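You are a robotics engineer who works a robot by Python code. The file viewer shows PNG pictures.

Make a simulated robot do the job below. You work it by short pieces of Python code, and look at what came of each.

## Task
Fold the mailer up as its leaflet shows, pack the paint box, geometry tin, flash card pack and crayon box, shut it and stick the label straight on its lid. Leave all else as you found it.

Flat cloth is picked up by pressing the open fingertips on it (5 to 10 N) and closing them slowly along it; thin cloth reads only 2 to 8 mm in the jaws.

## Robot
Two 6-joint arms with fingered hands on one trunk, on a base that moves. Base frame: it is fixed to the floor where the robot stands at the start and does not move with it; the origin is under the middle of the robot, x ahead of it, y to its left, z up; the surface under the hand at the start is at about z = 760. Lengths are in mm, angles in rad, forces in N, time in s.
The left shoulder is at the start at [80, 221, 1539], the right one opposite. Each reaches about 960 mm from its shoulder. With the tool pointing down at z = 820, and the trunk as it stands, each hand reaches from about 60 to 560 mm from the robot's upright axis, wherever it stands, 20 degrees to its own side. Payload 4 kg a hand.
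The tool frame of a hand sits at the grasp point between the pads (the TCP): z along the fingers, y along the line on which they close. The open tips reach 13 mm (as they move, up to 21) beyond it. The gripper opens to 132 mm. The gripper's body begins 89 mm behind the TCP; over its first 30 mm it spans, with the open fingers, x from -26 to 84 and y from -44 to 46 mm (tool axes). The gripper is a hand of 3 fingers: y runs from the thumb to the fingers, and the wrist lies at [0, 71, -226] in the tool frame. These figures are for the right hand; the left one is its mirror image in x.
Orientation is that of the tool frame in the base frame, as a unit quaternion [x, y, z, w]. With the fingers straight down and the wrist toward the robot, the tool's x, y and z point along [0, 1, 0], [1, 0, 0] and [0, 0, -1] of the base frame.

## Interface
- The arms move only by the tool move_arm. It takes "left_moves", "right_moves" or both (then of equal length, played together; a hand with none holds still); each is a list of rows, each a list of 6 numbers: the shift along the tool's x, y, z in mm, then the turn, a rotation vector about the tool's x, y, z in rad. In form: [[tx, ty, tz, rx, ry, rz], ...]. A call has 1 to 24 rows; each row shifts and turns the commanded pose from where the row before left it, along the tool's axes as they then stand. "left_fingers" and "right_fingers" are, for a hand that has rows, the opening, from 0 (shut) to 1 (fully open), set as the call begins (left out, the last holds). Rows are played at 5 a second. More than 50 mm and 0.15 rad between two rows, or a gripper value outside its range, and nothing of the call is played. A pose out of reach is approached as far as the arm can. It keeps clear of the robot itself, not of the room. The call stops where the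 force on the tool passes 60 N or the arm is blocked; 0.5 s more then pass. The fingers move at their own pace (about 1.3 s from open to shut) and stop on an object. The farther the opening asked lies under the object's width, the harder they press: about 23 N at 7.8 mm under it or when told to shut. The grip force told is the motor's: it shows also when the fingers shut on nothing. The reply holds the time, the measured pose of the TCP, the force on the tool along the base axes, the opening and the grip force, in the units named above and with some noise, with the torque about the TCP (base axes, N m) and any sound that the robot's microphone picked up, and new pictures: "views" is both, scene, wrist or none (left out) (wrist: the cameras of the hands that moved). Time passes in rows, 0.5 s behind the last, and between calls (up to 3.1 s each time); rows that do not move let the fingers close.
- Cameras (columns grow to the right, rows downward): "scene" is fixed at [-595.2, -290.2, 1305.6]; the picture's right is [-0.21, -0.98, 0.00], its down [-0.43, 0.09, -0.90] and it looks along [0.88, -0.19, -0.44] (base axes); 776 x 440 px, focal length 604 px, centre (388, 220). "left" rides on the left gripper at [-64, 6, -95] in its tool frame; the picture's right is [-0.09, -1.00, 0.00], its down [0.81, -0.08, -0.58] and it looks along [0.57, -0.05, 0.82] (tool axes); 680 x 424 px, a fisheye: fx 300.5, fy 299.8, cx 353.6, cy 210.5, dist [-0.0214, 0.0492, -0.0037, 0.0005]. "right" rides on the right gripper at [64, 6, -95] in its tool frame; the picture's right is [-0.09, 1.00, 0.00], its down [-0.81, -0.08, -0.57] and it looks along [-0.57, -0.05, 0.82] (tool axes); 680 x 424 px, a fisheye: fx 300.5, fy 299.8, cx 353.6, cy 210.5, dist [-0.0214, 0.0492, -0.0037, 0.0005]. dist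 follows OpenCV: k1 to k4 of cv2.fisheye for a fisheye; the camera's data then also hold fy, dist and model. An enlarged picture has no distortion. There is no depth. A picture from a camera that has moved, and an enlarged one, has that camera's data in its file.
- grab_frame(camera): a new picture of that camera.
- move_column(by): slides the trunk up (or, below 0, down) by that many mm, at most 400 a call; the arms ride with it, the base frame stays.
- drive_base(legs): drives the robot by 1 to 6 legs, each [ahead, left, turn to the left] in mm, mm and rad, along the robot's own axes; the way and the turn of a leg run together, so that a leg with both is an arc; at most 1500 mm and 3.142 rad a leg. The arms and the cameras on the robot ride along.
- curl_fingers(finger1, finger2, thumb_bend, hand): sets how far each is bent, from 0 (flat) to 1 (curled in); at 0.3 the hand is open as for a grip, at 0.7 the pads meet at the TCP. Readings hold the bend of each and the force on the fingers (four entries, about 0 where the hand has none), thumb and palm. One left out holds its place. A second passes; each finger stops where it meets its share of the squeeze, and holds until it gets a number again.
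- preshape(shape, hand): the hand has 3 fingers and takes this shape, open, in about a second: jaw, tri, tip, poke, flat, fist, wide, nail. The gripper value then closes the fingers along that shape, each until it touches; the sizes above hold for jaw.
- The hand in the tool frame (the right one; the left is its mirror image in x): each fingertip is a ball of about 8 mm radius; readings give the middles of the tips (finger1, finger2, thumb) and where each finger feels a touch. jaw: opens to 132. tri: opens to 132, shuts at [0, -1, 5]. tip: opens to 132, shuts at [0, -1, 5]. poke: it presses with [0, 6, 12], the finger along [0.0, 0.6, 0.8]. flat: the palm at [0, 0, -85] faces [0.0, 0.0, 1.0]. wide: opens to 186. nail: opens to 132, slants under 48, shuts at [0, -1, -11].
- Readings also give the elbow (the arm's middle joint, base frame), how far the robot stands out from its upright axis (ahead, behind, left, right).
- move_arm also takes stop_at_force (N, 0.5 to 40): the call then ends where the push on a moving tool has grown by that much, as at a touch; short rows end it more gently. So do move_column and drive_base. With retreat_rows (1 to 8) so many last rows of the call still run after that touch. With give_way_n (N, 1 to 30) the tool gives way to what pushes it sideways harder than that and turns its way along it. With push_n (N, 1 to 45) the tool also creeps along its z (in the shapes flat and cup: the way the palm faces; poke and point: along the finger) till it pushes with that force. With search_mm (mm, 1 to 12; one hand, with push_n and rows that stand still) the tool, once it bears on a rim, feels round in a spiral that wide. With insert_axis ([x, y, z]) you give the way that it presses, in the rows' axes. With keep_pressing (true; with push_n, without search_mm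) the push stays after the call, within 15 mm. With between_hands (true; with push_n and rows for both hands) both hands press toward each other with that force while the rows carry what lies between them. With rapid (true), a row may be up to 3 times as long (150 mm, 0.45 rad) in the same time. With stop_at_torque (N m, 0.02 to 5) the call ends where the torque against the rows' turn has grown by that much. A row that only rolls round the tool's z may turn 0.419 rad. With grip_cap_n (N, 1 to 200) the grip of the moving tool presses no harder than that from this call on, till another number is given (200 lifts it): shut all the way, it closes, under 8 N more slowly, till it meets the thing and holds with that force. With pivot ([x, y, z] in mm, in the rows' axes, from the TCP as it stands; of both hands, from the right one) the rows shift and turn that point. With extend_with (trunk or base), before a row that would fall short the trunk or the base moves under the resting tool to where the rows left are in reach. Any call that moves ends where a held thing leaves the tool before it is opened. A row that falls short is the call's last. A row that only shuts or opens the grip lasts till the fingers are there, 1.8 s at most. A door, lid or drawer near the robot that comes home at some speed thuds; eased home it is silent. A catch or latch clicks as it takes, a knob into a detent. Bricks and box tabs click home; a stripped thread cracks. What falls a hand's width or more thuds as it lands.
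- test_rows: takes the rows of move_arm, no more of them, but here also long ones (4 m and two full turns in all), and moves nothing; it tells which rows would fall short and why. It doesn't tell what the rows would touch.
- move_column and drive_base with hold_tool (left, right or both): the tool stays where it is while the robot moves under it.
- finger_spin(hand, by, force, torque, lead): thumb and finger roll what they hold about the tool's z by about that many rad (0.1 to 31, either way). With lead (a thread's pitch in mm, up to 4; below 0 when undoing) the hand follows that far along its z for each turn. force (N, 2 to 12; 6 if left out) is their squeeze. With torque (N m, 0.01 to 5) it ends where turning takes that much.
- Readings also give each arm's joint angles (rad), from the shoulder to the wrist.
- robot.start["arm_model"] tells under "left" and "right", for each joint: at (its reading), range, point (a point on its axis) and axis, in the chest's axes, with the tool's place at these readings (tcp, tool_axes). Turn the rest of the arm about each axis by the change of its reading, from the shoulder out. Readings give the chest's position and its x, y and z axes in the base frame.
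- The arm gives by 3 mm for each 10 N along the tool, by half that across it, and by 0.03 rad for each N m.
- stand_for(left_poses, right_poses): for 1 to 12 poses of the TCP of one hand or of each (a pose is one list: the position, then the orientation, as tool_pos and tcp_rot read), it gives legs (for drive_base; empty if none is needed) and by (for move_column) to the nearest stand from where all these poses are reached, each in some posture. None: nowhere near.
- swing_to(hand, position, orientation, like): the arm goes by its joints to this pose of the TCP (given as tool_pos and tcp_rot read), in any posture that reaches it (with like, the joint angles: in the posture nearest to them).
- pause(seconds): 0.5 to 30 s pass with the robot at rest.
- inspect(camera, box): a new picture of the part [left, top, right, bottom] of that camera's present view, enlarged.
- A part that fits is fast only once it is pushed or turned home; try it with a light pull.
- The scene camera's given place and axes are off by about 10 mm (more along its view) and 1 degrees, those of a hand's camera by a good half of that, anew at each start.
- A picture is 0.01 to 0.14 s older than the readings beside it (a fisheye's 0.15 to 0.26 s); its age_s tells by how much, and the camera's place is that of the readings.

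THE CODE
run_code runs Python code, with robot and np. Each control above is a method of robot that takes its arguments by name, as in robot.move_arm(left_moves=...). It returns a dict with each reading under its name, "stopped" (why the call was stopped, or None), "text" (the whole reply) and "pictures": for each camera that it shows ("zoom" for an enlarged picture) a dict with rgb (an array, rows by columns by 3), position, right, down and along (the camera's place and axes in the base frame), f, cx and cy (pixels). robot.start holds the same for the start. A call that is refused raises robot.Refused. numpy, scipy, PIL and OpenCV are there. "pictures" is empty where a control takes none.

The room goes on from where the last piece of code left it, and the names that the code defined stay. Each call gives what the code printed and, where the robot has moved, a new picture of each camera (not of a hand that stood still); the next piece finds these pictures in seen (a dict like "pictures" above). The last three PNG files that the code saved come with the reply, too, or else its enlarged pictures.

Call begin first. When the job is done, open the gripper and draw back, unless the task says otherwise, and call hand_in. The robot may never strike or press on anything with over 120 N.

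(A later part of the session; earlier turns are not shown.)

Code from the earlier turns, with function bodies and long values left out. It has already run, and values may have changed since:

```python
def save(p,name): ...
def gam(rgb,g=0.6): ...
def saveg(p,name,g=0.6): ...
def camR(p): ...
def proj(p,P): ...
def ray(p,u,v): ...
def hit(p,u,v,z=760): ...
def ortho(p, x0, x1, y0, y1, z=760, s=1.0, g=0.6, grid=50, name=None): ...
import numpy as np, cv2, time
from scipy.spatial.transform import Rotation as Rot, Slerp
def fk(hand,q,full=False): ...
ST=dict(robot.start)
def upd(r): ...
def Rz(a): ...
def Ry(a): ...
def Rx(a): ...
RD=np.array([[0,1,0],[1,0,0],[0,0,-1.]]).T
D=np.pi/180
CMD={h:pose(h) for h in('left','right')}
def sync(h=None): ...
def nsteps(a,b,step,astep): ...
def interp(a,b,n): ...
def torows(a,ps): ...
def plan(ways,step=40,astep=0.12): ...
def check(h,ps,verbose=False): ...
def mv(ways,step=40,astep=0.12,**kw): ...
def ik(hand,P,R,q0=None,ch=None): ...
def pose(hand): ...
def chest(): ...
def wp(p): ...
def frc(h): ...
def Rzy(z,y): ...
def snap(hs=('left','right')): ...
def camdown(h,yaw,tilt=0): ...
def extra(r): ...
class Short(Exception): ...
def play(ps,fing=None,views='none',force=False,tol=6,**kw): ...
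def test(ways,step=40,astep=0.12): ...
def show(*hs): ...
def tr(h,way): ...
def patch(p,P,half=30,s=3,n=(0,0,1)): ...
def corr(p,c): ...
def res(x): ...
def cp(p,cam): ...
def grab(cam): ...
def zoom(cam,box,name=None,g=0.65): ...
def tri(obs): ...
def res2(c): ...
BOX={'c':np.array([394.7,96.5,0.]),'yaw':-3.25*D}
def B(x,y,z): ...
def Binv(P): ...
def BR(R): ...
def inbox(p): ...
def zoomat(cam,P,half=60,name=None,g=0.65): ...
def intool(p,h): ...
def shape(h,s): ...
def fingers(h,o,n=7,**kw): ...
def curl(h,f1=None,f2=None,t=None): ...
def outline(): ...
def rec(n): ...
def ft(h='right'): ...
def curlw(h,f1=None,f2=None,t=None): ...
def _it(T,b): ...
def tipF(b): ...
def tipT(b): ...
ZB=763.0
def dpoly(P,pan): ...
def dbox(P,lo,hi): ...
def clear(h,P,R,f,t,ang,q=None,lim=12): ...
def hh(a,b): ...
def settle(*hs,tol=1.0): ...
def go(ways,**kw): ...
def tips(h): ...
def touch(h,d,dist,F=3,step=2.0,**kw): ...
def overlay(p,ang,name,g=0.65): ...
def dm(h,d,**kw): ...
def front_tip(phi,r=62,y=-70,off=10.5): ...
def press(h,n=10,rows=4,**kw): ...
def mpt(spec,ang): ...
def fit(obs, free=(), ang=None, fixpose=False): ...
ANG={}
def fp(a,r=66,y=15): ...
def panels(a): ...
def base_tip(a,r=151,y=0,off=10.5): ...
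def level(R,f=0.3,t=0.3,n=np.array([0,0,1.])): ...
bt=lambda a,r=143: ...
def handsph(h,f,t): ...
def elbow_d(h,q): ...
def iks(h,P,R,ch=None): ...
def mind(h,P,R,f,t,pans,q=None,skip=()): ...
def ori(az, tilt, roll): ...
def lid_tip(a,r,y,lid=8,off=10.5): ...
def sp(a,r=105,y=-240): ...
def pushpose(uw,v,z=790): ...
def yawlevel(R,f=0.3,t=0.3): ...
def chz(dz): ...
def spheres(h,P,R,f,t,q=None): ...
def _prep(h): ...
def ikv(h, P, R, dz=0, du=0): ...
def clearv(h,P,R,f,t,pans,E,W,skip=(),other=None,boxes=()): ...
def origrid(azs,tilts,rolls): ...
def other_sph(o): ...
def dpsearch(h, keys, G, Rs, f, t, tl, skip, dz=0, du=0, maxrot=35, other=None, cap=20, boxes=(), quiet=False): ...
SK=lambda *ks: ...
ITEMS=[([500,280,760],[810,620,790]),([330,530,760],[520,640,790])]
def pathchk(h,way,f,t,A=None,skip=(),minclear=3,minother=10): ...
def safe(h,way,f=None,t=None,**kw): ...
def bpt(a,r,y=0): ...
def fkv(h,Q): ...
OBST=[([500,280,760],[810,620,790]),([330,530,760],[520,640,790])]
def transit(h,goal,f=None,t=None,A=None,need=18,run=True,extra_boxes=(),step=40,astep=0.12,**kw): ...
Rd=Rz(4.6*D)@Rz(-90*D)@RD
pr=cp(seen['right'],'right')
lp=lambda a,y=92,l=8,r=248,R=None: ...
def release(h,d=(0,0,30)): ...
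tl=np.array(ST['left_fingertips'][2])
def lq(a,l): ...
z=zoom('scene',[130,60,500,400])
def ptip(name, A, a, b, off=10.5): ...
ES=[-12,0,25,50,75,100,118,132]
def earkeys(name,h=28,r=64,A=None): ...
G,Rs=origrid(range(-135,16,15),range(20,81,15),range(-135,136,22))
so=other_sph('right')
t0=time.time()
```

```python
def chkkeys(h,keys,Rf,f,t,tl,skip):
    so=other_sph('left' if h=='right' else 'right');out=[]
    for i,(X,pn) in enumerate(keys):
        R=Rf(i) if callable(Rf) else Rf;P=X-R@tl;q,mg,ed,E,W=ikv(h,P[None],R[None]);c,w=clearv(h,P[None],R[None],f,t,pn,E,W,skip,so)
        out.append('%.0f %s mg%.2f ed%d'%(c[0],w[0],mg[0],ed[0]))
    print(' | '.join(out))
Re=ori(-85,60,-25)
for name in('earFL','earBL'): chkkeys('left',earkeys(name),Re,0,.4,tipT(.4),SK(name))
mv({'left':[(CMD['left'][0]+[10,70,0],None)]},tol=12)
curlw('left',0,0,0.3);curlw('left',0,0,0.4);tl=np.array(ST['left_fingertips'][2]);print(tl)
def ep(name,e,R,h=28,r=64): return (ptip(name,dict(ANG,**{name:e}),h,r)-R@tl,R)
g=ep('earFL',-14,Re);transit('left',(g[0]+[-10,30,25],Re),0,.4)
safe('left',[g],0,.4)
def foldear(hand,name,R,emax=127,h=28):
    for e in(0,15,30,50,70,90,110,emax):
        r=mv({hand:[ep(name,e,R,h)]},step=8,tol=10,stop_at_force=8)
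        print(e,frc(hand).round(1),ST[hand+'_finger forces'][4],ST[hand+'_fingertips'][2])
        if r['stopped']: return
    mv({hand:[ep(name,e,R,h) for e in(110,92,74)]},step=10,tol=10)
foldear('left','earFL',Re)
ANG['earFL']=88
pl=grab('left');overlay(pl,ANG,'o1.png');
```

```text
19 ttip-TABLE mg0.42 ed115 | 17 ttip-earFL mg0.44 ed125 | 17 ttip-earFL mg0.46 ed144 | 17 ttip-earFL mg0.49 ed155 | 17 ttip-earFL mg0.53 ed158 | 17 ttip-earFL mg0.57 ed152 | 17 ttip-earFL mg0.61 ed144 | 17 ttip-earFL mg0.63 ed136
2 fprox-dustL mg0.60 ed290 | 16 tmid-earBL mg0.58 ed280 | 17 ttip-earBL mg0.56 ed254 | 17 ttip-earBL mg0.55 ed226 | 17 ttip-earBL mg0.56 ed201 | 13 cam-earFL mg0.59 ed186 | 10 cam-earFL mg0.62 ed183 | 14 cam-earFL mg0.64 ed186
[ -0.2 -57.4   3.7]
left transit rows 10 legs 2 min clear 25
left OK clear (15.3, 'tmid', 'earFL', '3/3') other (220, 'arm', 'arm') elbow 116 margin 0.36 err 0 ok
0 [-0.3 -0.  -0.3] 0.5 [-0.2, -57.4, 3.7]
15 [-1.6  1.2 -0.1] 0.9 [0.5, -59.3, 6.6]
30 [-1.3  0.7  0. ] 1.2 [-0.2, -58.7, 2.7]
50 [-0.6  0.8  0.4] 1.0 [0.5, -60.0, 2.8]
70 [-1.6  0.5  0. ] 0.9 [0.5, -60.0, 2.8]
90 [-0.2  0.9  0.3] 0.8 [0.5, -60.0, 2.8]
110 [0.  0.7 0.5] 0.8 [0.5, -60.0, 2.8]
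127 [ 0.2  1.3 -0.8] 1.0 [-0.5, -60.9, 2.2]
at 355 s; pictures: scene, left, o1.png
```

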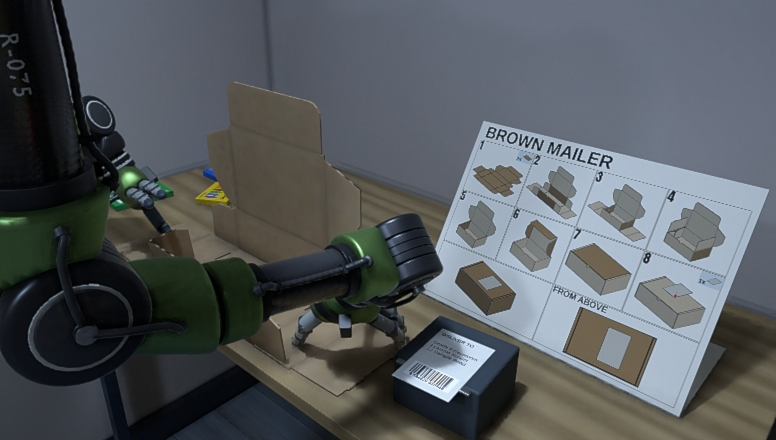

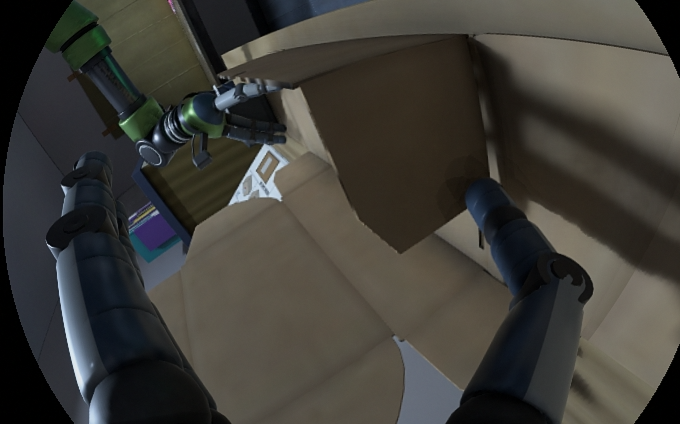

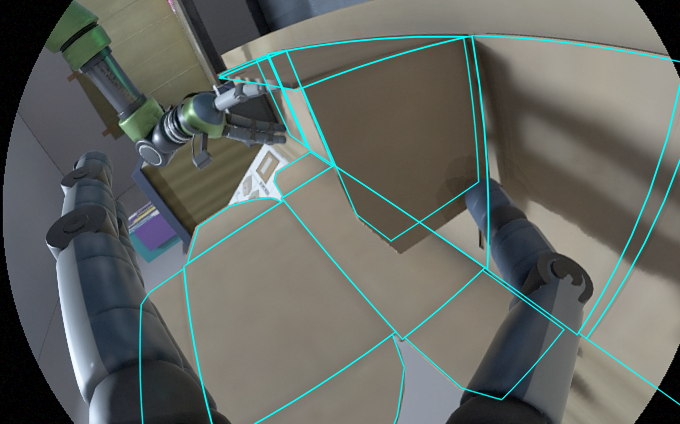

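```python
Re2=ori(-100,62,-30)
chkkeys('left',earkeys('earBL'),Re2,0,.4,tl,SK('earBL'))
OBST[0]=([512,395,760],[810,620,790]);OBST.append(([715,280,760],[810,460,790]))
mv({'left':[(CMD['left'][0]+[0,40,15],None)]},tol=10)
g=ep('earBL',-13,Re2);transit('left',(g[0]+[0,35,5],Re2),0,.4)
safe('left',[g],0,.4)
foldear('left','earBL',Re2)
ANG['earBL']=87
mv({'left':[(CMD['left'][0]+[-10,45,25],None)]},tol=10)
pl=grab('left');overlay(pl,ANG,'o1.png');
```

```text
13 fprox-dustL mg0.40 ed332 | 18 ttip-earBL mg0.39 ed322 | 18 ttip-earBL mg0.39 ed295 | 17 ttip-earBL mg0.40 ed266 | 17 ttip-earBL mg0.43 ed240 | 17 ttip-earFL mg0.48 ed223 | 17 ttip-earBL mg0.53 ed219 | 17 ttip-earBL mg0.56 ed221
left transit rows 4 legs 2 min clear 21
left OK clear (12.2, 'fprox', 'dustL', '3/3') other (343, 'ftip', 'cam') elbow 330 margin 0.37 err 0 ok
0 [ 0.8 -0.4 -0.6] 0.0 [-0.6, -60.3, 2.5]
15 [ 1.  -1.3  1.1] 0.8 [-0.6, -60.3, 2.5]
30 [1.  0.5 0.4] 1.1 [0.6, -60.5, 2.5]
50 [ 1.4  0.7 -0.1] 1.1 [0.6, -60.5, 2.5]
70 [0.4 0.8 0.4] 1.0 [0.6, -60.5, 2.5]
90 [-0.1  1.4 -0.8] 0.9 [0.6, -60.5, 2.5]
110 [-0.2  1.8 -0.5] 1.0 [0.6, -60.5, 2.5]
127 [-0.6  1.5  0.4] 1.1 [0.6, -60.5, 2.5]
at 375 s; pictures: scene, left, o1.png
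```

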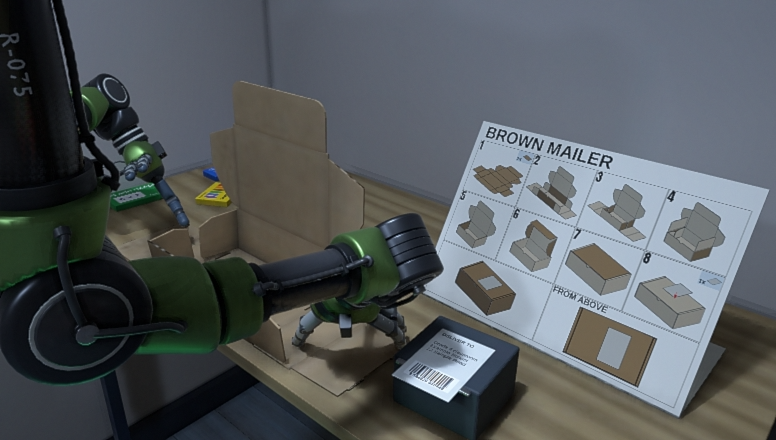

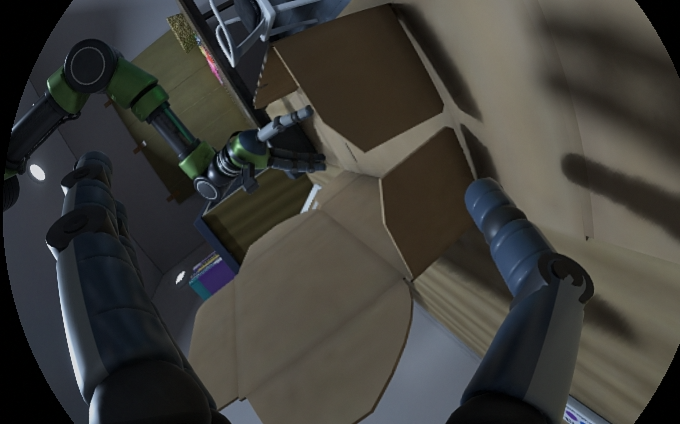

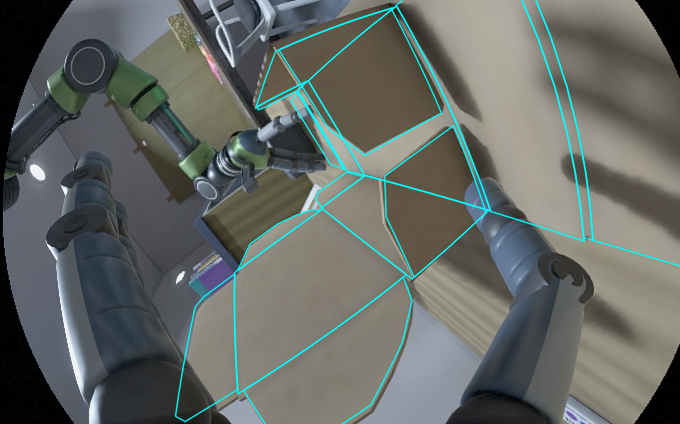

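```python
ANG['back']=88;ANG['lid']=0
mv({'left':[(CMD['left'][0]+[0,30,60],None)]},tol=10)
shape('left','jaw');ft('left')
def findhold(h,cands,pans,f=.3,n=4):
    s=1 if h=='right' else -1;Gh=[];Ph=[];Rh=[]
    for x,y,lean,hd in cands:
        R=level(BR(Rz(s*hd*D)@Rx(s*lean*D)@RD),f,f)
        Gh.append((x,y,lean,hd));Rh.append(R);Ph.append(B(x,y,ZB+8)-R@tipT(f)+R@[0,tipT(f)[1],0]*[1,1,0])
    Ph=np.array(Ph);Rh=np.array(Rh);q,mg,ed,E,W=ikv(h,Ph,Rh);ok=np.where((mg>0.08)&(ed>130))[0]
    c,w=clearv(h,Ph[ok],Rh[ok],f,f,pans,E[ok],W[ok],[(('ftip','ttip','fmid','tmid'),('base','sideR','inR','stripR','sideL','inL','stripL','TABLE'))],boxes=OBST)
    o=np.argsort(-(np.minimum(c,14)+np.minimum(mg[ok],0.4)*10))
    for i in o[:n]: print(Gh[ok[i]],round(c[i],1),w[i],round(mg[ok[i]],2),round(ed[ok[i]]))
    return Ph[ok[o[0]]],Rh[ok[o[0]]]
PH,RH=findhold('left',[(0,y,l,hd) for y in(215,228) for l in(0,10,20,30) for hd in(-45,-60,-75)],[panels(ANG)])
transit('left',(PH+[0,0,30],RH),.3,.3)
safe('left',[(PH+[0,0,7],RH)],.3,.3)
touch('left',[0,0,-1],20,F=3);press('left',18);show('left');print([Binv(t).round(0) for t in tips('left')])
release('right',(0,0,40))
Rr=ori(85,60,25);Rr2=ori(100,62,30)
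chkkeys('right',earkeys('earFR'),Rr,0,.4,tipT(.42),SK('earFR'))
chkkeys('right',earkeys('earBR',A=dict(ANG,earFR=87)),Rr2,0,.4,tipT(.42),SK('earBR'))
```

```text
[[-11.9, 74.5, 4.8], [12.2, 73.7, 4.7], [0.4, -75.9, 3.9]] [0.29, 0.29, 0.31] [0.0, 0.0, 0.0, 0.1, 0.1, 0.0] 0.1
(0, 228, 30, -75) 15.5 ttip-sideL 0.31 171
(0, 228, 20, -75) 15.5 ttip-sideL 0.23 196
(0, 228, 10, -75) 15.5 ttip-sideL 0.14 226
(0, 228, 30, -60) 15.5 ttip-sideL 0.12 204
left transit rows 30 legs 2 min clear 15
left OK clear (6.5, 'ttip', 'sideL', '2/2') other (262, 'arm', 'arm') elbow 169 margin 0.26 err 0 ok
  ! stopped in row 6 (left hand): the force on the tool changed by as much as was asked; the commanded pose now lies on the row's line, as far along as the tool got
STOP: stopped in row 6 (left hand): the force on the tool changed by as much as was asked; the commanded pose now lies on the row's line, as far along as the tool got
left P [378.2 325.1 774.8] z [ 0.49 -0.09 -0.87] y [0.24 0.97 0.03] F [-4.2  1.7 13. ] open 131.8 grip 0.0 ff [0.0, 2.9, 0.0, 0.0, 11.0, 0.0] q [ 0.61 -0.18  1.64  0.78 -1.72  0.53]
[array([ 32., 298., 779.]), array([ 12., 304., 767.]), array([-15., 154., 770.])]
17 ttip-TABLE mg0.58 ed103 | 16 ttip-earFR mg0.60 ed105 | 17 ttip-earFR mg0.64 ed117 | 18 ttip-earFR mg0.67 ed134 | 18 ttip-earFR mg0.70 ed149 | 19 ttip-earFR mg0.72 ed160 | 19 ttip-earFR mg0.72 ed165 | 19 ttip-earFR mg0.71 ed169
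16 fprox-dustR mg0.69 ed278 | 18 ttip-TABLE mg0.68 ed267 | 17 ttip-sideR mg0.66 ed240 | 17 ttip-sideR mg0.67 ed216 | 18 ttip-sideR mg0.69 ed201 | 18 ttip-earBR mg0.73 ed197 | 17 ttip-earBR mg0.76 ed200 | 16 ttip-earBR mg0.78 ed206
at 394 s; pictures: scene, right, left
```

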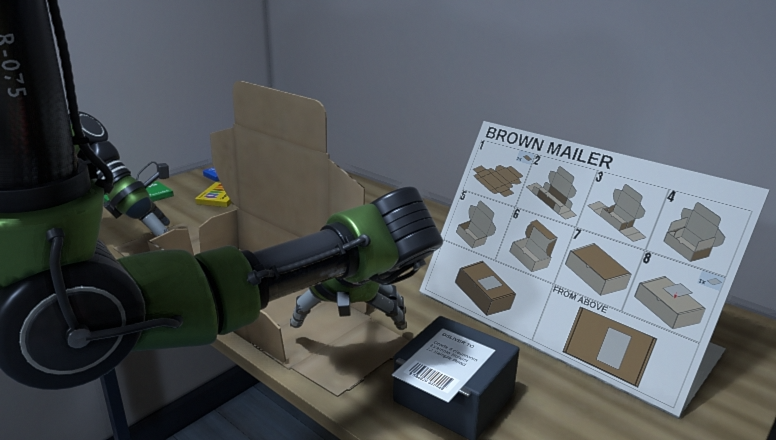

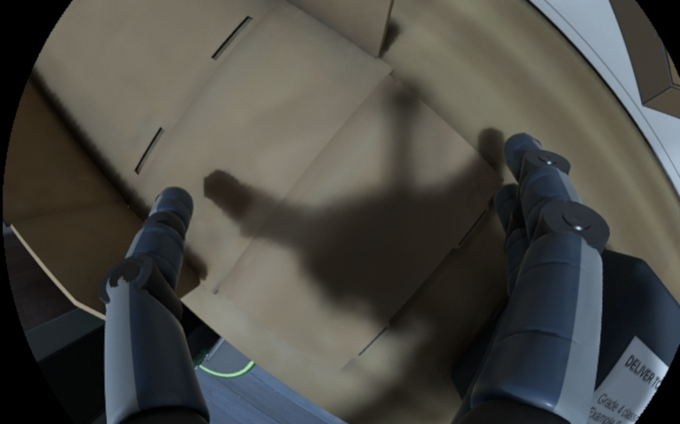

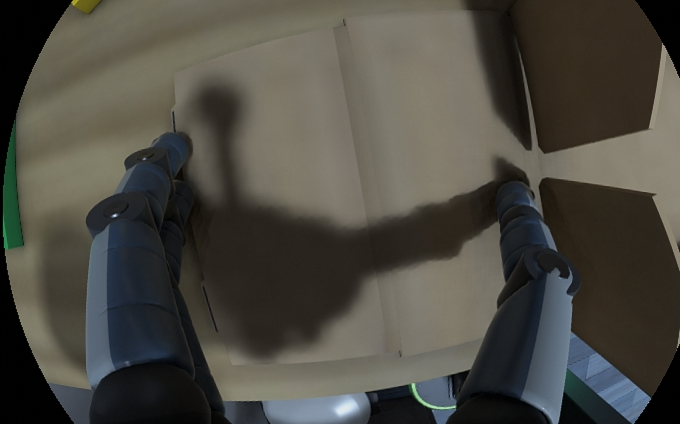

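```python
release('left',(0,0,20));fingers('left',0.8,n=4)
PH,RH=findhold('left',[(0,y,l,hd) for y in(220,) for l in(10,20,30) for hd in(-60,-70)],[panels(ANG)],f=.38)
safe('left',[(PH+[0,0,7],RH)],.38,.38)
touch('left',[0,0,-1],20,F=3);press('left',18);show('left');print([Binv(t).round(0) for t in tips('left')])
Rr=ori(95,62,10)
chkkeys('right',earkeys('earFR'),Rr,0,.4,tipT(.42),SK('earFR'))
Rr=ori(100,66,15)
chkkeys('right',earkeys('earFR'),Rr,0,.4,tipT(.42),SK('earFR'))
```

```text
(0, 220, 30, -70) 15.5 ttip-sideL 0.26 176
(0, 220, 20, -70) 15.5 ttip-sideL 0.19 200
(0, 220, 30, -60) 15.5 ttip-sideL 0.14 198
(0, 220, 10, -70) 15.5 ttip-sideL 0.11 228
left OK clear (6.5, 'ttip', 'sideL', '2/2') other (264, 'arm', 'arm') elbow 174 margin 0.25 err 0 ok
  ! stopped in row 6 (left hand): the force on the tool changed by as much as was asked; the commanded pose now lies on the row's line, as far along as the tool got
STOP: stopped in row 6 (left hand): the force on the tool changed by as much as was asked; the commanded pose now lies on the row's line, as far along as the tool got
left P [376.5 316.3 778.8] z [ 0.49 -0.11 -0.87] y [0.3  0.95 0.05] F [-6.2  2.  16. ] open 105.1 grip 0.1 ff [0.0, 7.0, 0.0, 0.0, 9.1, 0.0] q [ 0.59 -0.18  1.66  0.76 -1.75  0.5 ]
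[array([ 31., 275., 784.]), array([ 11., 281., 771.]), array([-18., 161., 773.])]
16 ttip-TABLE mg0.50 ed122 | 15 ttip-earFR mg0.49 ed130 | 17 ttip-sideR mg0.48 ed149 | 18 ttip-earFR mg0.48 ed168 | 18 ttip-earFR mg0.51 ed181 | 19 ttip-earFR mg0.54 ed187 | 19 ttip-earFR mg0.56 ed188 | 18 ttip-earFR mg0.58 ed186
16 ttip-TABLE mg0.49 ed123 | -7 ttip-earFR mg0.48 ed132 | 17 ttip-earFR mg0.47 ed154 | 17 ttip-earFR mg0.49 ed173 | 18 ttip-earFR mg0.52 ed185 | 18 ttip-earFR mg0.56 ed190 | 18 ttip-earFR mg0.59 ed190 | 18 ttip-earFR mg0.61 ed187
at 402 s; pictures: scene, left
```

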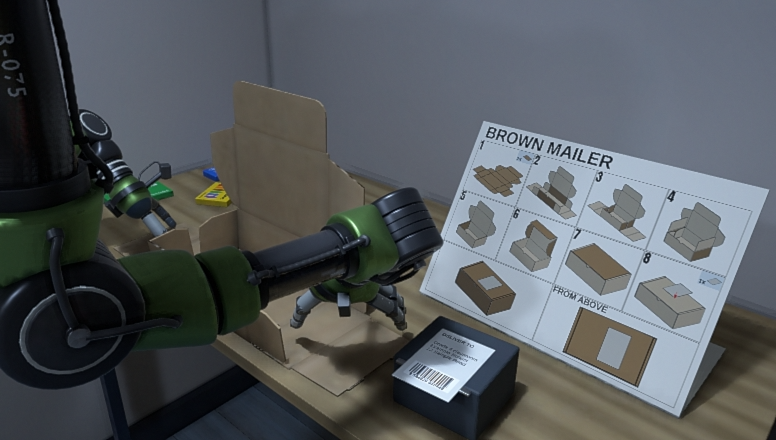

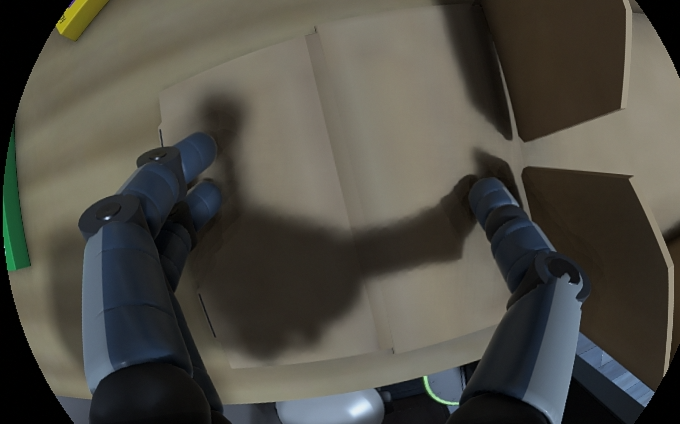

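```python
Rr=ori(90,62,2)
chkkeys('right',earkeys('earFR'),Rr,0,.4,tipT(.42),SK('earFR'))
mv({'right':[(CMD['right'][0]+[0,-5,60],Ry(-10*D)@CMD['right'][1])]},tol=10)
curlw('right',0,0,0.41);tl=np.array(ST['right_fingertips'][2]);print(tl)
g=ep('earFR',-12,Rr);transit('right',(g[0]+[3,-35,20],Rr),0,.41)
safe('right',[g],0,.41)
foldear('right','earFR',Rr,128)
ANG['earFR']=87
mv({'right':[(CMD['right'][0]+[0,-40,15],None)]},tol=10)
g=ep('earBR',-13,Rr2);transit('right',(g[0]+[0,-35,5],Rr2),0,.41)
safe('right',[g],0,.41)
foldear('right','earBR',Rr2,128)
ANG['earBR']=87
mv({'right':[(CMD['right'][0]+[-10,-45,25],None)]},tol=10)
pr=grab('right');overlay(pr,ANG,'o1.png');
```

```text
16 ttip-TABLE mg0.45 ed126 | 17 ttip-earFR mg0.43 ed133 | 17 ttip-sideR mg0.42 ed152 | 18 ttip-earFR mg0.43 ed171 | 19 ttip-earFR mg0.45 ed184 | 19 ttip-earFR mg0.48 ed191 | 18 ttip-earFR mg0.50 ed191 | 18 ttip-earFR mg0.52 ed189
[ -0.5 -57.6   4.5]
Traceback (most recent call last):
  File "code82", line 6, in <module>
    g=ep('earFR',-12,Rr);transit('right',(g[0]+[3,-35,20],Rr),0,.41)
                         ~~~~~~~^^^^^^^^^^^^^^^^^^^^^^^^^^^^^^^^^^^^
Short: goal bad: clear 17 ttip-earFR elbow 121 margin 0.33 q [ 0.26 -0.36  1.96  0.38 -1.67 -1.83]
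at 405 s; pictures: scene, right
```

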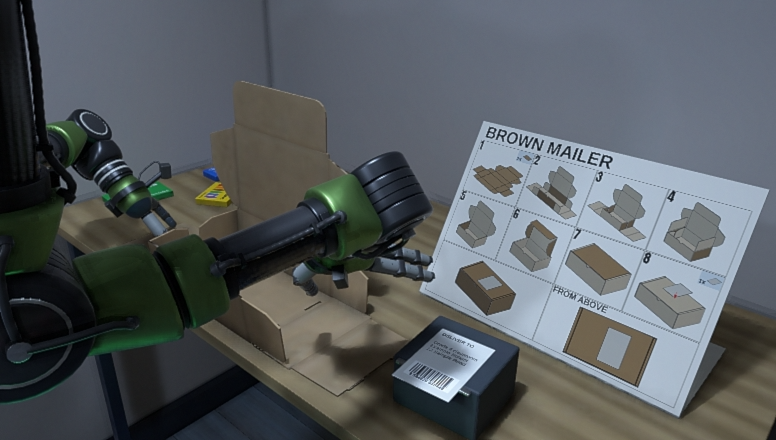

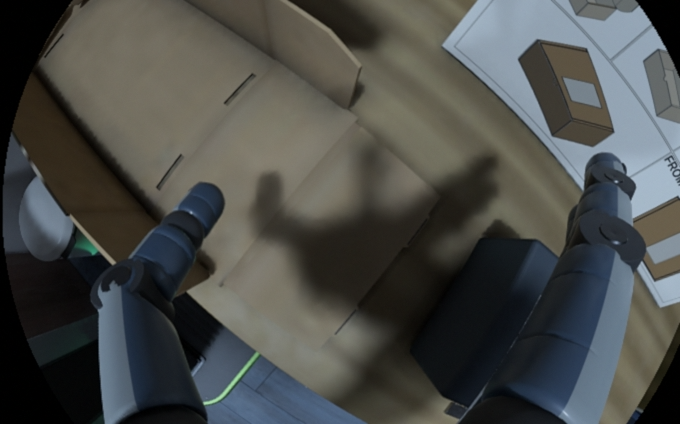

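```python
Rr=ori(88,64,-8)
chkkeys('right',earkeys('earFR'),Rr,0,.4,tl,SK('earFR'))
g=ep('earFR',-12,Rr);transit('right',(g[0]+[3,-35,15],Rr),0,.41)
safe('right',[g],0,.41)
foldear('right','earFR',Rr,128)
ANG['earFR']=87
mv({'right':[(CMD['right'][0]+[0,-40,15],None)]},tol=10)
g=ep('earBR',-13,Rr2);transit('right',(g[0]+[0,-35,5],Rr2),0,.41)
safe('right',[g],0,.41)
foldear('right','earBR',Rr2,128)
ANG['earBR']=87
mv({'right':[(CMD['right'][0]+[-10,-45,25],None)]},tol=10)
pr=grab('right');overlay(pr,ANG,'o1.png');
```

```text
19 ttip-TABLE mg0.34 ed136 | 18 ttip-earFR mg0.32 ed145 | 18 ttip-earFR mg0.32 ed166 | 18 ttip-earFR mg0.33 ed185 | 18 ttip-earFR mg0.35 ed198 | 18 ttip-earFR mg0.38 ed203 | 17 ttip-earFR mg0.41 ed202 | 17 ttip-earFR mg0.43 ed199
right transit rows 22 legs 6 min clear 18
right OK clear (12.8, 'ttip', 'earFR', '1/3') other (255, 'arm', 'arm') elbow 135 margin 0.27 err 0 ok
0 [-0.3 -0.3 -0.8] 0.2 [0.2, -57.2, 3.7]
15 [-1.3  0.3 -0.2] 0.7 [0.4, -56.1, 2.6]
30 [-0.5 -0.2 -0.3] 0.7 [0.3, -60.2, 2.8]
50 [-1.  -1.7 -0.4] 0.8 [0.3, -60.2, 2.8]
70 [-1.1 -0.5  0. ] 0.7 [0.3, -60.2, 2.8]
90 [ 0.5 -1.1  0.8] 0.8 [0.3, -60.2, 2.8]
110 [-0.8 -0.1 -0.5] 0.8 [0.3, -60.2, 2.8]
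128 [-0.2  0.5  0.1] 1.0 [0.3, -60.2, 2.8]
Traceback (most recent call last):
  File "code83", line 9, in <module>
    g=ep('earBR',-13,Rr2);transit('right',(g[0]+[0,-35,5],Rr2),0,.41)
                          ~~~~~~~^^^^^^^^^^^^^^^^^^^^^^^^^^^^^^^^^^^^
Short: goal bad: clear 1 cam-DISP elbow 284 margin 0.63 q [ 0.2   0.13  1.38  0.54 -1.37 -2.35]
at 429 s; pictures: scene, right
```

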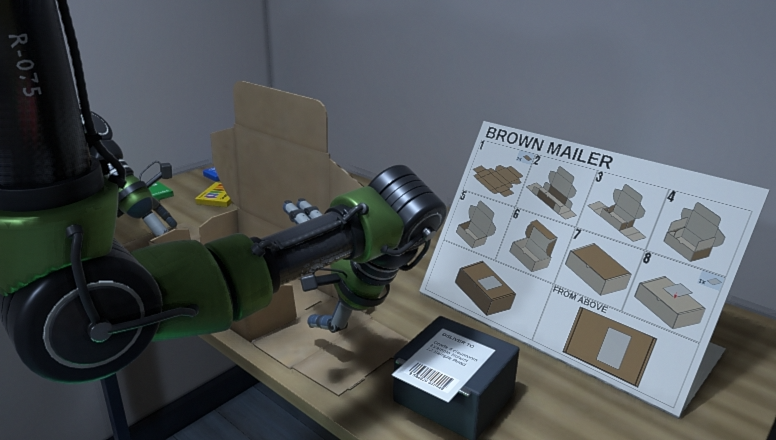

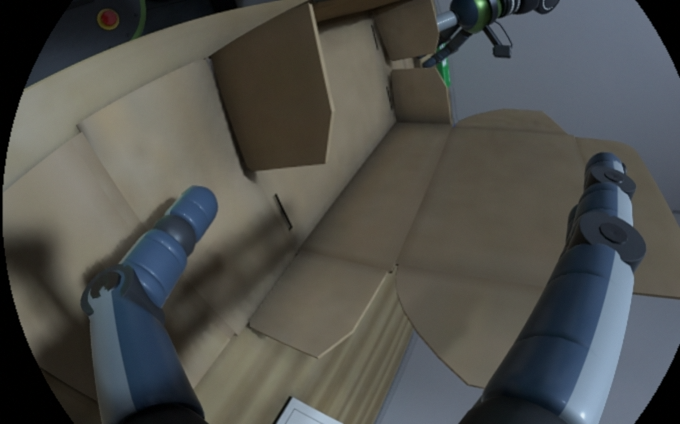

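```python
g=ep('earBR',-13,Rr2);transit('right',(g[0]+[0,-33,28],Rr2),0,.41,need=14)
safe('right',[g],0,.41,minclear=8)
foldear('right','earBR',Rr2,128)
ANG['earBR']=87
mv({'right':[(CMD['right'][0]+[-10,-45,35],None)]},tol=10)
pr=grab('right');overlay(pr,ANG,'o1.png');
```

```text
right transit rows 8 legs 2 min clear 15
right OK clear (13.9, 'ttip', 'earBR', '2/3') other (291, 'arm', 'arm') elbow 277 margin 0.61 err 0 ok
0 [-0.4 -0.4 -0.3] 0.0 [0.3, -60.2, 2.8]
15 [0.7 0.8 0.2] 0.7 [0.3, -60.2, 2.8]
30 [0.9 0.7 0.3] 1.0 [0.3, -60.2, 2.8]
50 [ 1.1 -0.4  0. ] 1.1 [0.7, -60.8, 2.3]
70 [ 1.1  0.  -0.1] 0.9 [0.7, -60.8, 2.3]
90 [-0.  -0.7 -1.3] 0.8 [0.3, -60.0, 1.8]
110 [ 0.2 -0.5  0.4] 0.8 [0.3, -60.0, 1.8]
128 [-0.1 -0.7 -0.6] 1.0 [0.3, -60.0, 1.8]
at 449 s; pictures: scene, right, o1.png
```

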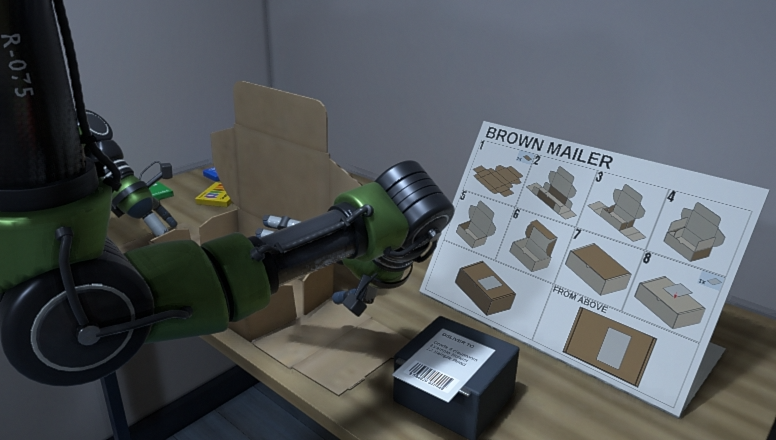

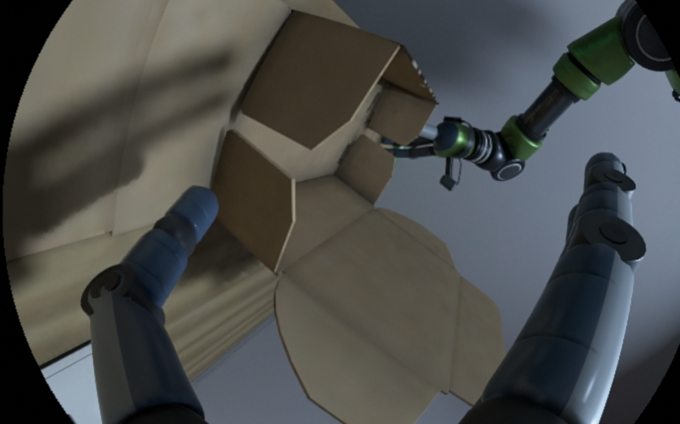

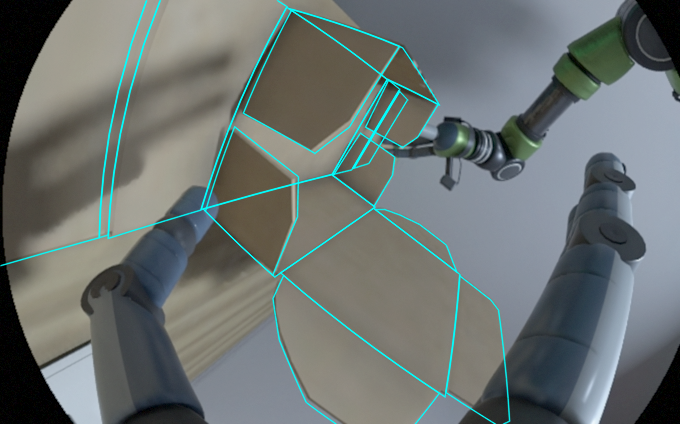

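```python
transit('right',([330,-190,930],ori(50,55,0)),0,.41)
release('left',(0,0,30));fingers('left',1.0,n=4)
Rd=Rz(-4.6*D)@Rz(90*D)@RD
transit('left',(B(-35,0,ZB+40),Rd),.3,.3,need=12)
safe('left',[(B(-35,0,ZB+18),Rd)],.3,.3)
pl=grab('left');overlay(pl,ANG,'o1.png');
print(tr('left',[([320-65.5,BOX['c'][1],ZB+18],Rd)]))
```

```text
Traceback (most recent call last):
  File "code85", line 2, in <module>
    transit('right',([330,-190,930],ori(50,55,0)),0,.41)
    ~~~~~~~^^^^^^^^^^^^^^^^^^^^^^^^^^^^^^^^^^^^^^^^^^^^^
Short: goal bad: clear 40 ttip-DISP elbow 96 margin 0.24 q [ 0.44 -0.41  2.24  0.26 -1.76 -1.25]
at 449 s; pictures: none, as the robot has not moved
```

```python
def park(h,P,f=None,t=None,near=None,**kw):
    b=ST[h+'_bend'];f=min(b[0],.72) if f is None else f;t=min(b[2],.72) if t is None else t
    G,Rs=origrid(range(-120,121,15),range(20,81,10),range(-135,136,15));Pn=np.tile(np.array(P,float),(len(G),1))
    q,mg,ed,E,W=ikv(h,Pn,Rs);ok=np.where((mg>0.25)&(ed>145))[0]
    R0=CMD[h][1] if near is None else near
    an=Rot.from_matrix(R0.T@Rs[ok]).magnitude();o=ok[np.argsort(an)[:150]]
    c,w=clearv(h,Pn[o],Rs[o],f,t,[panels(ANG)],E[o],W[o],(),other_sph('left' if h=='right' else 'right'),OBST)
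    i=o[np.argmax(c>=min(30,c.max()))];print('park',G[i])
    return transit(h,(Pn[0],Rs[i]),f,t,**kw)
park('right',[350,-170,940],0,.41)
release('left',(0,0,30));fingers('left',1.0,n=4)
Rd=Rz(-4.6*D)@Rz(90*D)@RD
transit('left',(B(-35,0,ZB+40),Rd),.3,.3,need=12)
safe('left',[(B(-35,0,ZB+18),Rd)],.3,.3)
pl=grab('left');overlay(pl,ANG,'o1.png');
print(tr('left',[([320-65.5,BOX['c'][1],ZB+18],Rd)]))
```

```text
park (90, 60, 30)
right transit rows 3 legs 1 min clear 39
left transit rows 41 legs 20 min clear 9
left OK clear (4.5, 'ftip', 'base', '2/2') other (208, 'palm', 'ftip') elbow 194 margin 0.5 err 0 ok
ok
at 467 s; pictures: scene, right, left, o1.png
```

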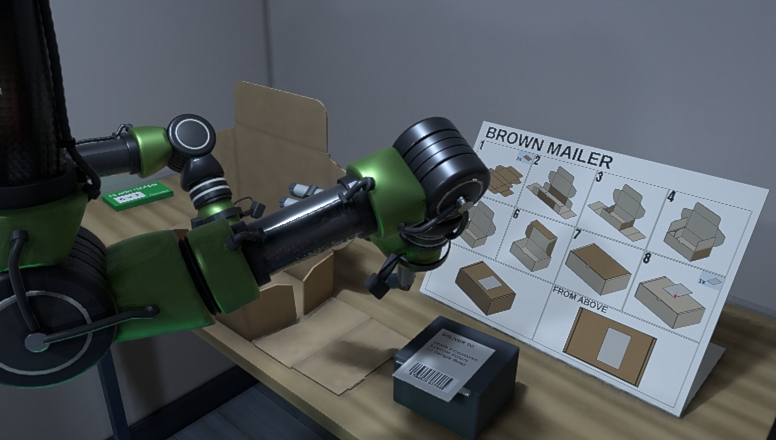

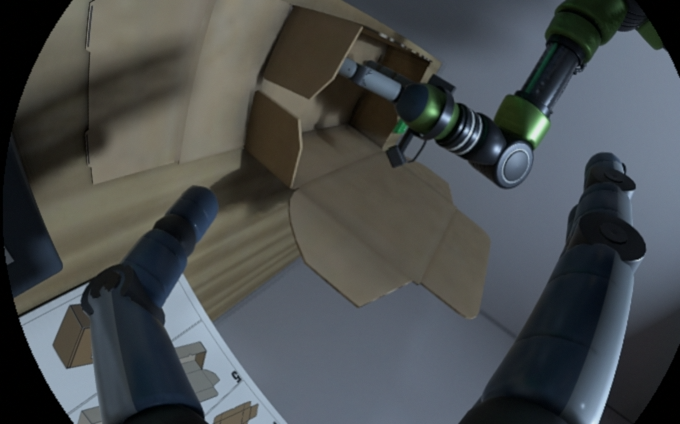

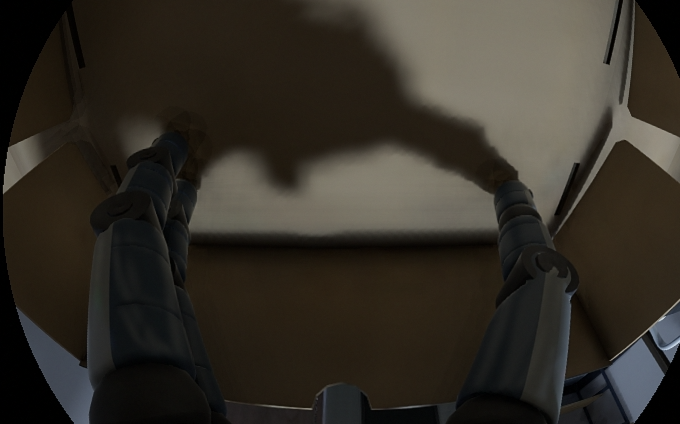

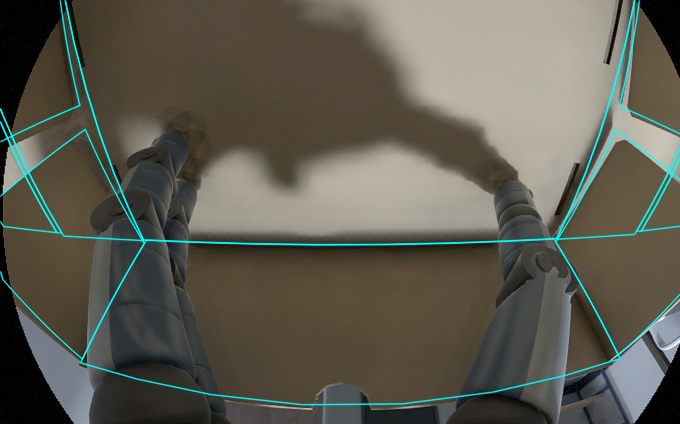

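```python
ANG['front']=85
v0=BOX['c'][1]
mv({'left':[([321-65.5,v0,ZB+18],Rd)]},step=5,stop_at_force=8);show('left')
BOX['c']=np.array([321.,v0,0]);BOX['yaw']=0
Rh=level(BR(Ry(-8*D)@Rz(90*D)@RD));Ph=B(-8,25,ZB+8)-Rh@tipT(.3)+Rh@[0,-75,0]*[1,1,0]
print(clear('left',Ph,Rh,.3,.3,ANG,lim=20))
go({'left':[(CMD['left'][0]+[15,0,2],None),(Ph+[0,0,7],Rh)]})
pl=grab('left');overlay(pl,ANG,'o1.png');
```

```text
left P [254.5  95.8 780.8] z [-0.01 -0.01 -1.  ] y [ 0.08  1.   -0.01] F [ 1.  -0.5 -0.3] open 131.6 grip 0.0 ff [0.0, 0.2, 0.1, 0.1, 0.2, 0.1] q [-0.29 -0.38  1.91  0.7  -1.41  1.7 ]
{('ttip', 'base'): -0.0, ('ftip', 'base'): -0.0, ('fmid', 'base'): 17.0, ('tmid', 'base'): 18.0, ('ttip', 'TABLE'): 2.0, ('ftip', 'TABLE'): 2.0, ('fmid', 'TABLE'): 20.0}
at 473 s; pictures: scene, left, o1.png
```

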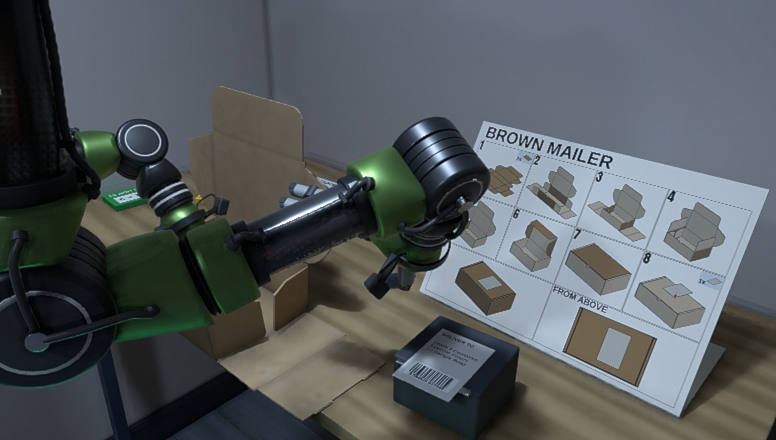

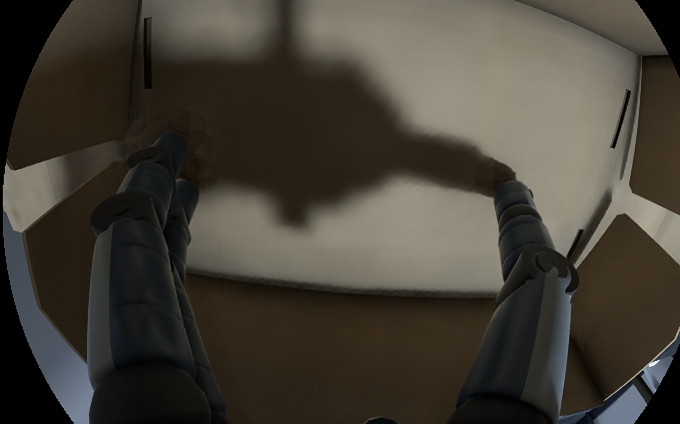

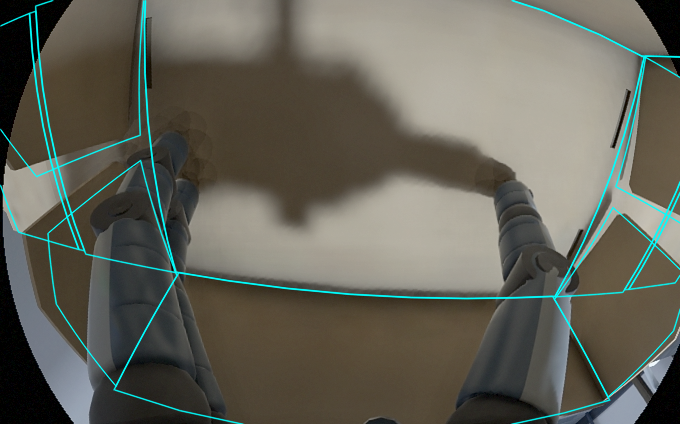

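```python
fit([(pl,(60,122.5,ZB),(148,18)),(pl,(27,122.5,ZB),(148,88)),(pl,(60,-122.5,ZB),(629,90)),(pl,(27,-122.5,ZB),(613,148)),(pl,(-27,-122.5,ZB),(582,230))])
ANG.update(earFL=80,earBL=82,earFR=84,earBR=86)
touch('left',[0,0,-1],20,F=3);press('left',16);show('left')
def sidekeys(S,seq):
    out=[]
    for s_,i_,x,r in seq:
        A=dict(ANG,**{'side'+S:s_,'in'+S:i_});X=ptip('in'+S,A,x,r)
        out.append((X,[panels(dict(A,**{'side'+S:max(s_,0)}))]))
    return out
SEQ=[(-7,0,-67,55),(0,0,-67,55),(15,4,-62,55),(40,8,-52,58),(65,8,-50,60),(90,10,-50,62),(90,45,-50,64),(90,80,-50,64),(90,100,-50,64)]
G,Rs=origrid(range(-15,91,15),range(40,91,10),range(-90,91,15))
for t in(0.45,0.55):
    WP,v=dpsearch('right',sidekeys('R',SEQ),G,Rs,0.0,t,tipT(t),SK('inR','TABLE'),other=other_sph('left'),maxrot=25)
```

```text
box [321.9  97.9] -0.3 {} res [1.2 1.4 1.  1.2 1.3]
  ! stopped in row 7 (left hand): the force on the tool changed by as much as was asked; the commanded pose now lies on the row's line, as far along as the tool got
STOP: stopped in row 7 (left hand): the force on the tool changed by as much as was asked; the commanded pose now lies on the row's line, as far along as the tool got
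left P [313.6 120.1 775.1] z [ 0.14  0.01 -0.99] y [-0.01  1.    0.01] F [-2.1 -0.8 15.7] open 131.9 grip 0.1 ff [0.1, 8.0, 0.0, 0.0, 8.1, 0.0] q [-0.19 -0.33  1.85  0.67 -1.3   1.6 ]
0 (15, 80, 15) 20.0 ttip-TABLE mg 0.38 ed 259 [-0.62 -0.77  1.69 -0.97 -0.49  1.01]
1 (15, 80, 15) 17.0 ttip-inR mg 0.34 ed 240 [-0.5  -0.8   1.76 -0.86 -0.44  0.81]
2 (15, 80, 15) 17.0 ttip-inR mg 0.29 ed 247 [-0.5  -0.86  1.92 -0.72 -0.51  0.64]
3 (15, 70, 15) 17.0 ttip-inR mg 0.30 ed 280 [-0.65 -0.85  2.23 -0.44 -0.99  0.42]
4 (15, 70, 15) 17.0 ttip-inR mg 0.23 ed 319 [-1.   -0.76  2.33 -0.5  -1.32  0.66]
5 (15, 70, 15) 17.0 ttip-inR mg 0.26 ed 300 [-1.2  -0.57  2.3  -0.54 -1.55  0.76]
6 (15, 60, 15) 17.0 ttip-inR mg 0.27 ed 250 [-1.14 -0.39  2.25 -0.39 -1.74  0.63]
7 (30, 50, 0) 17.0 ttip-inR mg 0.33 ed 221 [-0.89 -0.35  2.2  -0.06 -1.68  0.36]
8 (45, 40, -15) 17.0 ttip-inR mg 0.18 ed 198 [-0.68 -0.25  2.08  0.17 -1.83  0.16]
0 (15, 80, 45) 20.0 ttip-TABLE mg 0.22 ed 357 [-1.64 -0.63  1.5  -0.85 -1.45  1.33]
1 (15, 80, 45) 17.0 ttip-inR mg 0.22 ed 369 [-1.65 -0.67  1.58 -0.84 -1.48  1.3 ]
2 (15, 80, 45) 17.0 ttip-inR mg 0.32 ed 379 [-1.54 -0.73  1.75 -0.89 -1.48  1.16]
3 (30, 80, 45) 17.0 ttip-inR mg 0.26 ed 332 [-0.9  -0.89  2.   -1.13 -0.84  0.64]
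4 (30, 70, 60) 17.0 ttip-inR mg 0.37 ed 368 [-1.33 -0.78  2.16 -0.98 -1.45  0.32]
5 (30, 70, 60) 17.0 ttip-inR mg 0.39 ed 332 [-1.42 -0.61  2.14 -0.97 -1.62  0.24]
6 (30, 70, 75) 17.0 ttip-inR mg 0.30 ed 303 [-1.52 -0.48  1.97 -1.12 -1.71  0.11]
7 (30, 60, 75) 17.0 ttip-inR mg 0.30 ed 270 [-1.45 -0.38  1.92 -1.   -1.71 -0.05]
8 (30, 50, 75) 16.9 tprox-inR mg 0.28 ed 250 [-1.36 -0.33  1.9  -0.89 -1.73 -0.22]
at 476 s; pictures: scene, left
```

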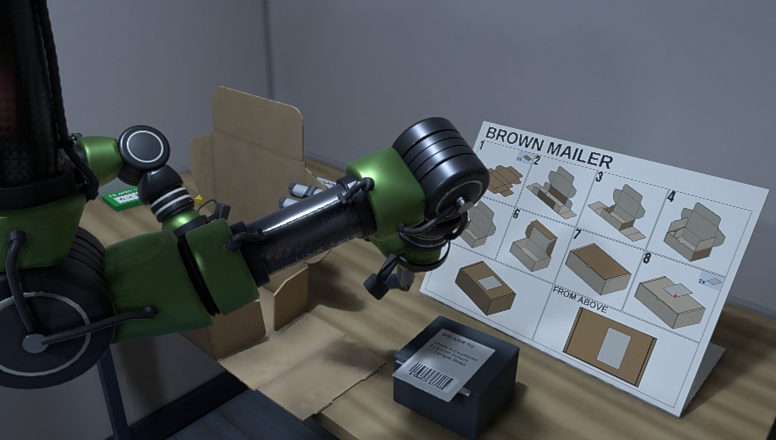

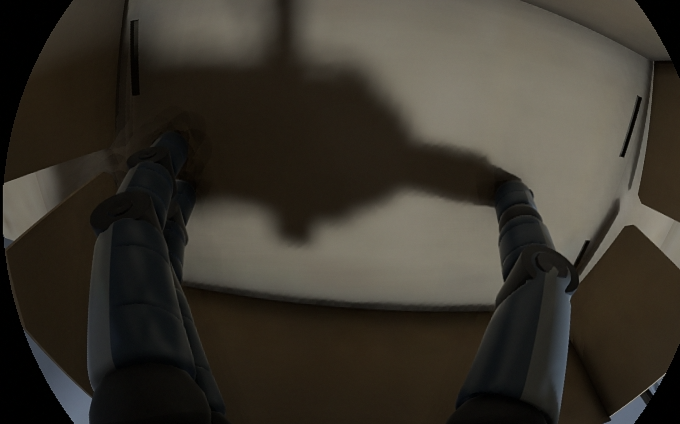

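```python
curlw('right',0,0,0.45);tl=np.array(ST['right_fingertips'][2]);print(tl)
OR=[(15,80,15),(15,80,15),(15,78,15),(15,72,15),(15,70,15),(15,68,15),(18,60,12),(30,50,0),(40,43,-10)]
def sidepose(S,k,h='right',tl_=None):
    i=min(int(k),len(SEQ)-2);u=k-i;s_,i_,x,r=np.array(SEQ[i])*(1-u)+np.array(SEQ[i+1])*u;o=np.array(OR[i])*(1-u)+np.array(OR[i+1])*u
    R=ori(*o);return (ptip('in'+S,dict(ANG,**{'side'+S:s_,'in'+S:i_}),x,r)-R@tl,R)
g=sidepose('R',0)
transit('right',(g[0]+[-40,0,0],g[1]),0,.45)
safe('right',[g],0,.45,stop_at_force=4,step=6,minclear=2)
print(Binv(tips('right')[2]))
for k in(1,1.5,2,2.5,3,3.5,4):
    r=mv({'right':[sidepose('R',k)]},step=10,tol=10,stop_at_force=10)
    print(k,frc('right').round(1),ST['right_finger forces'][4],ST['right_fingertips'][2],frc('left').round(1))
    if r['stopped']: break
pl=grab('left');overlay(pl,dict(ANG,sideR=65,inR=8),'o1.png');
```

```text
[ -0.1 -50.6   4.2]
Traceback (most recent call last):
  File "code89", line 8, in <module>
    transit('right',(g[0]+[-40,0,0],g[1]),0,.45)
    ~~~~~~~^^^^^^^^^^^^^^^^^^^^^^^^^^^^^^^^^^^^^
Short: goal bad: clear 27 ttip-inR elbow 427 margin -0.89 q [-2.76 -0.75  1.69 -0.25 -1.64  2.44]
at 478 s; pictures: scene, right
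```

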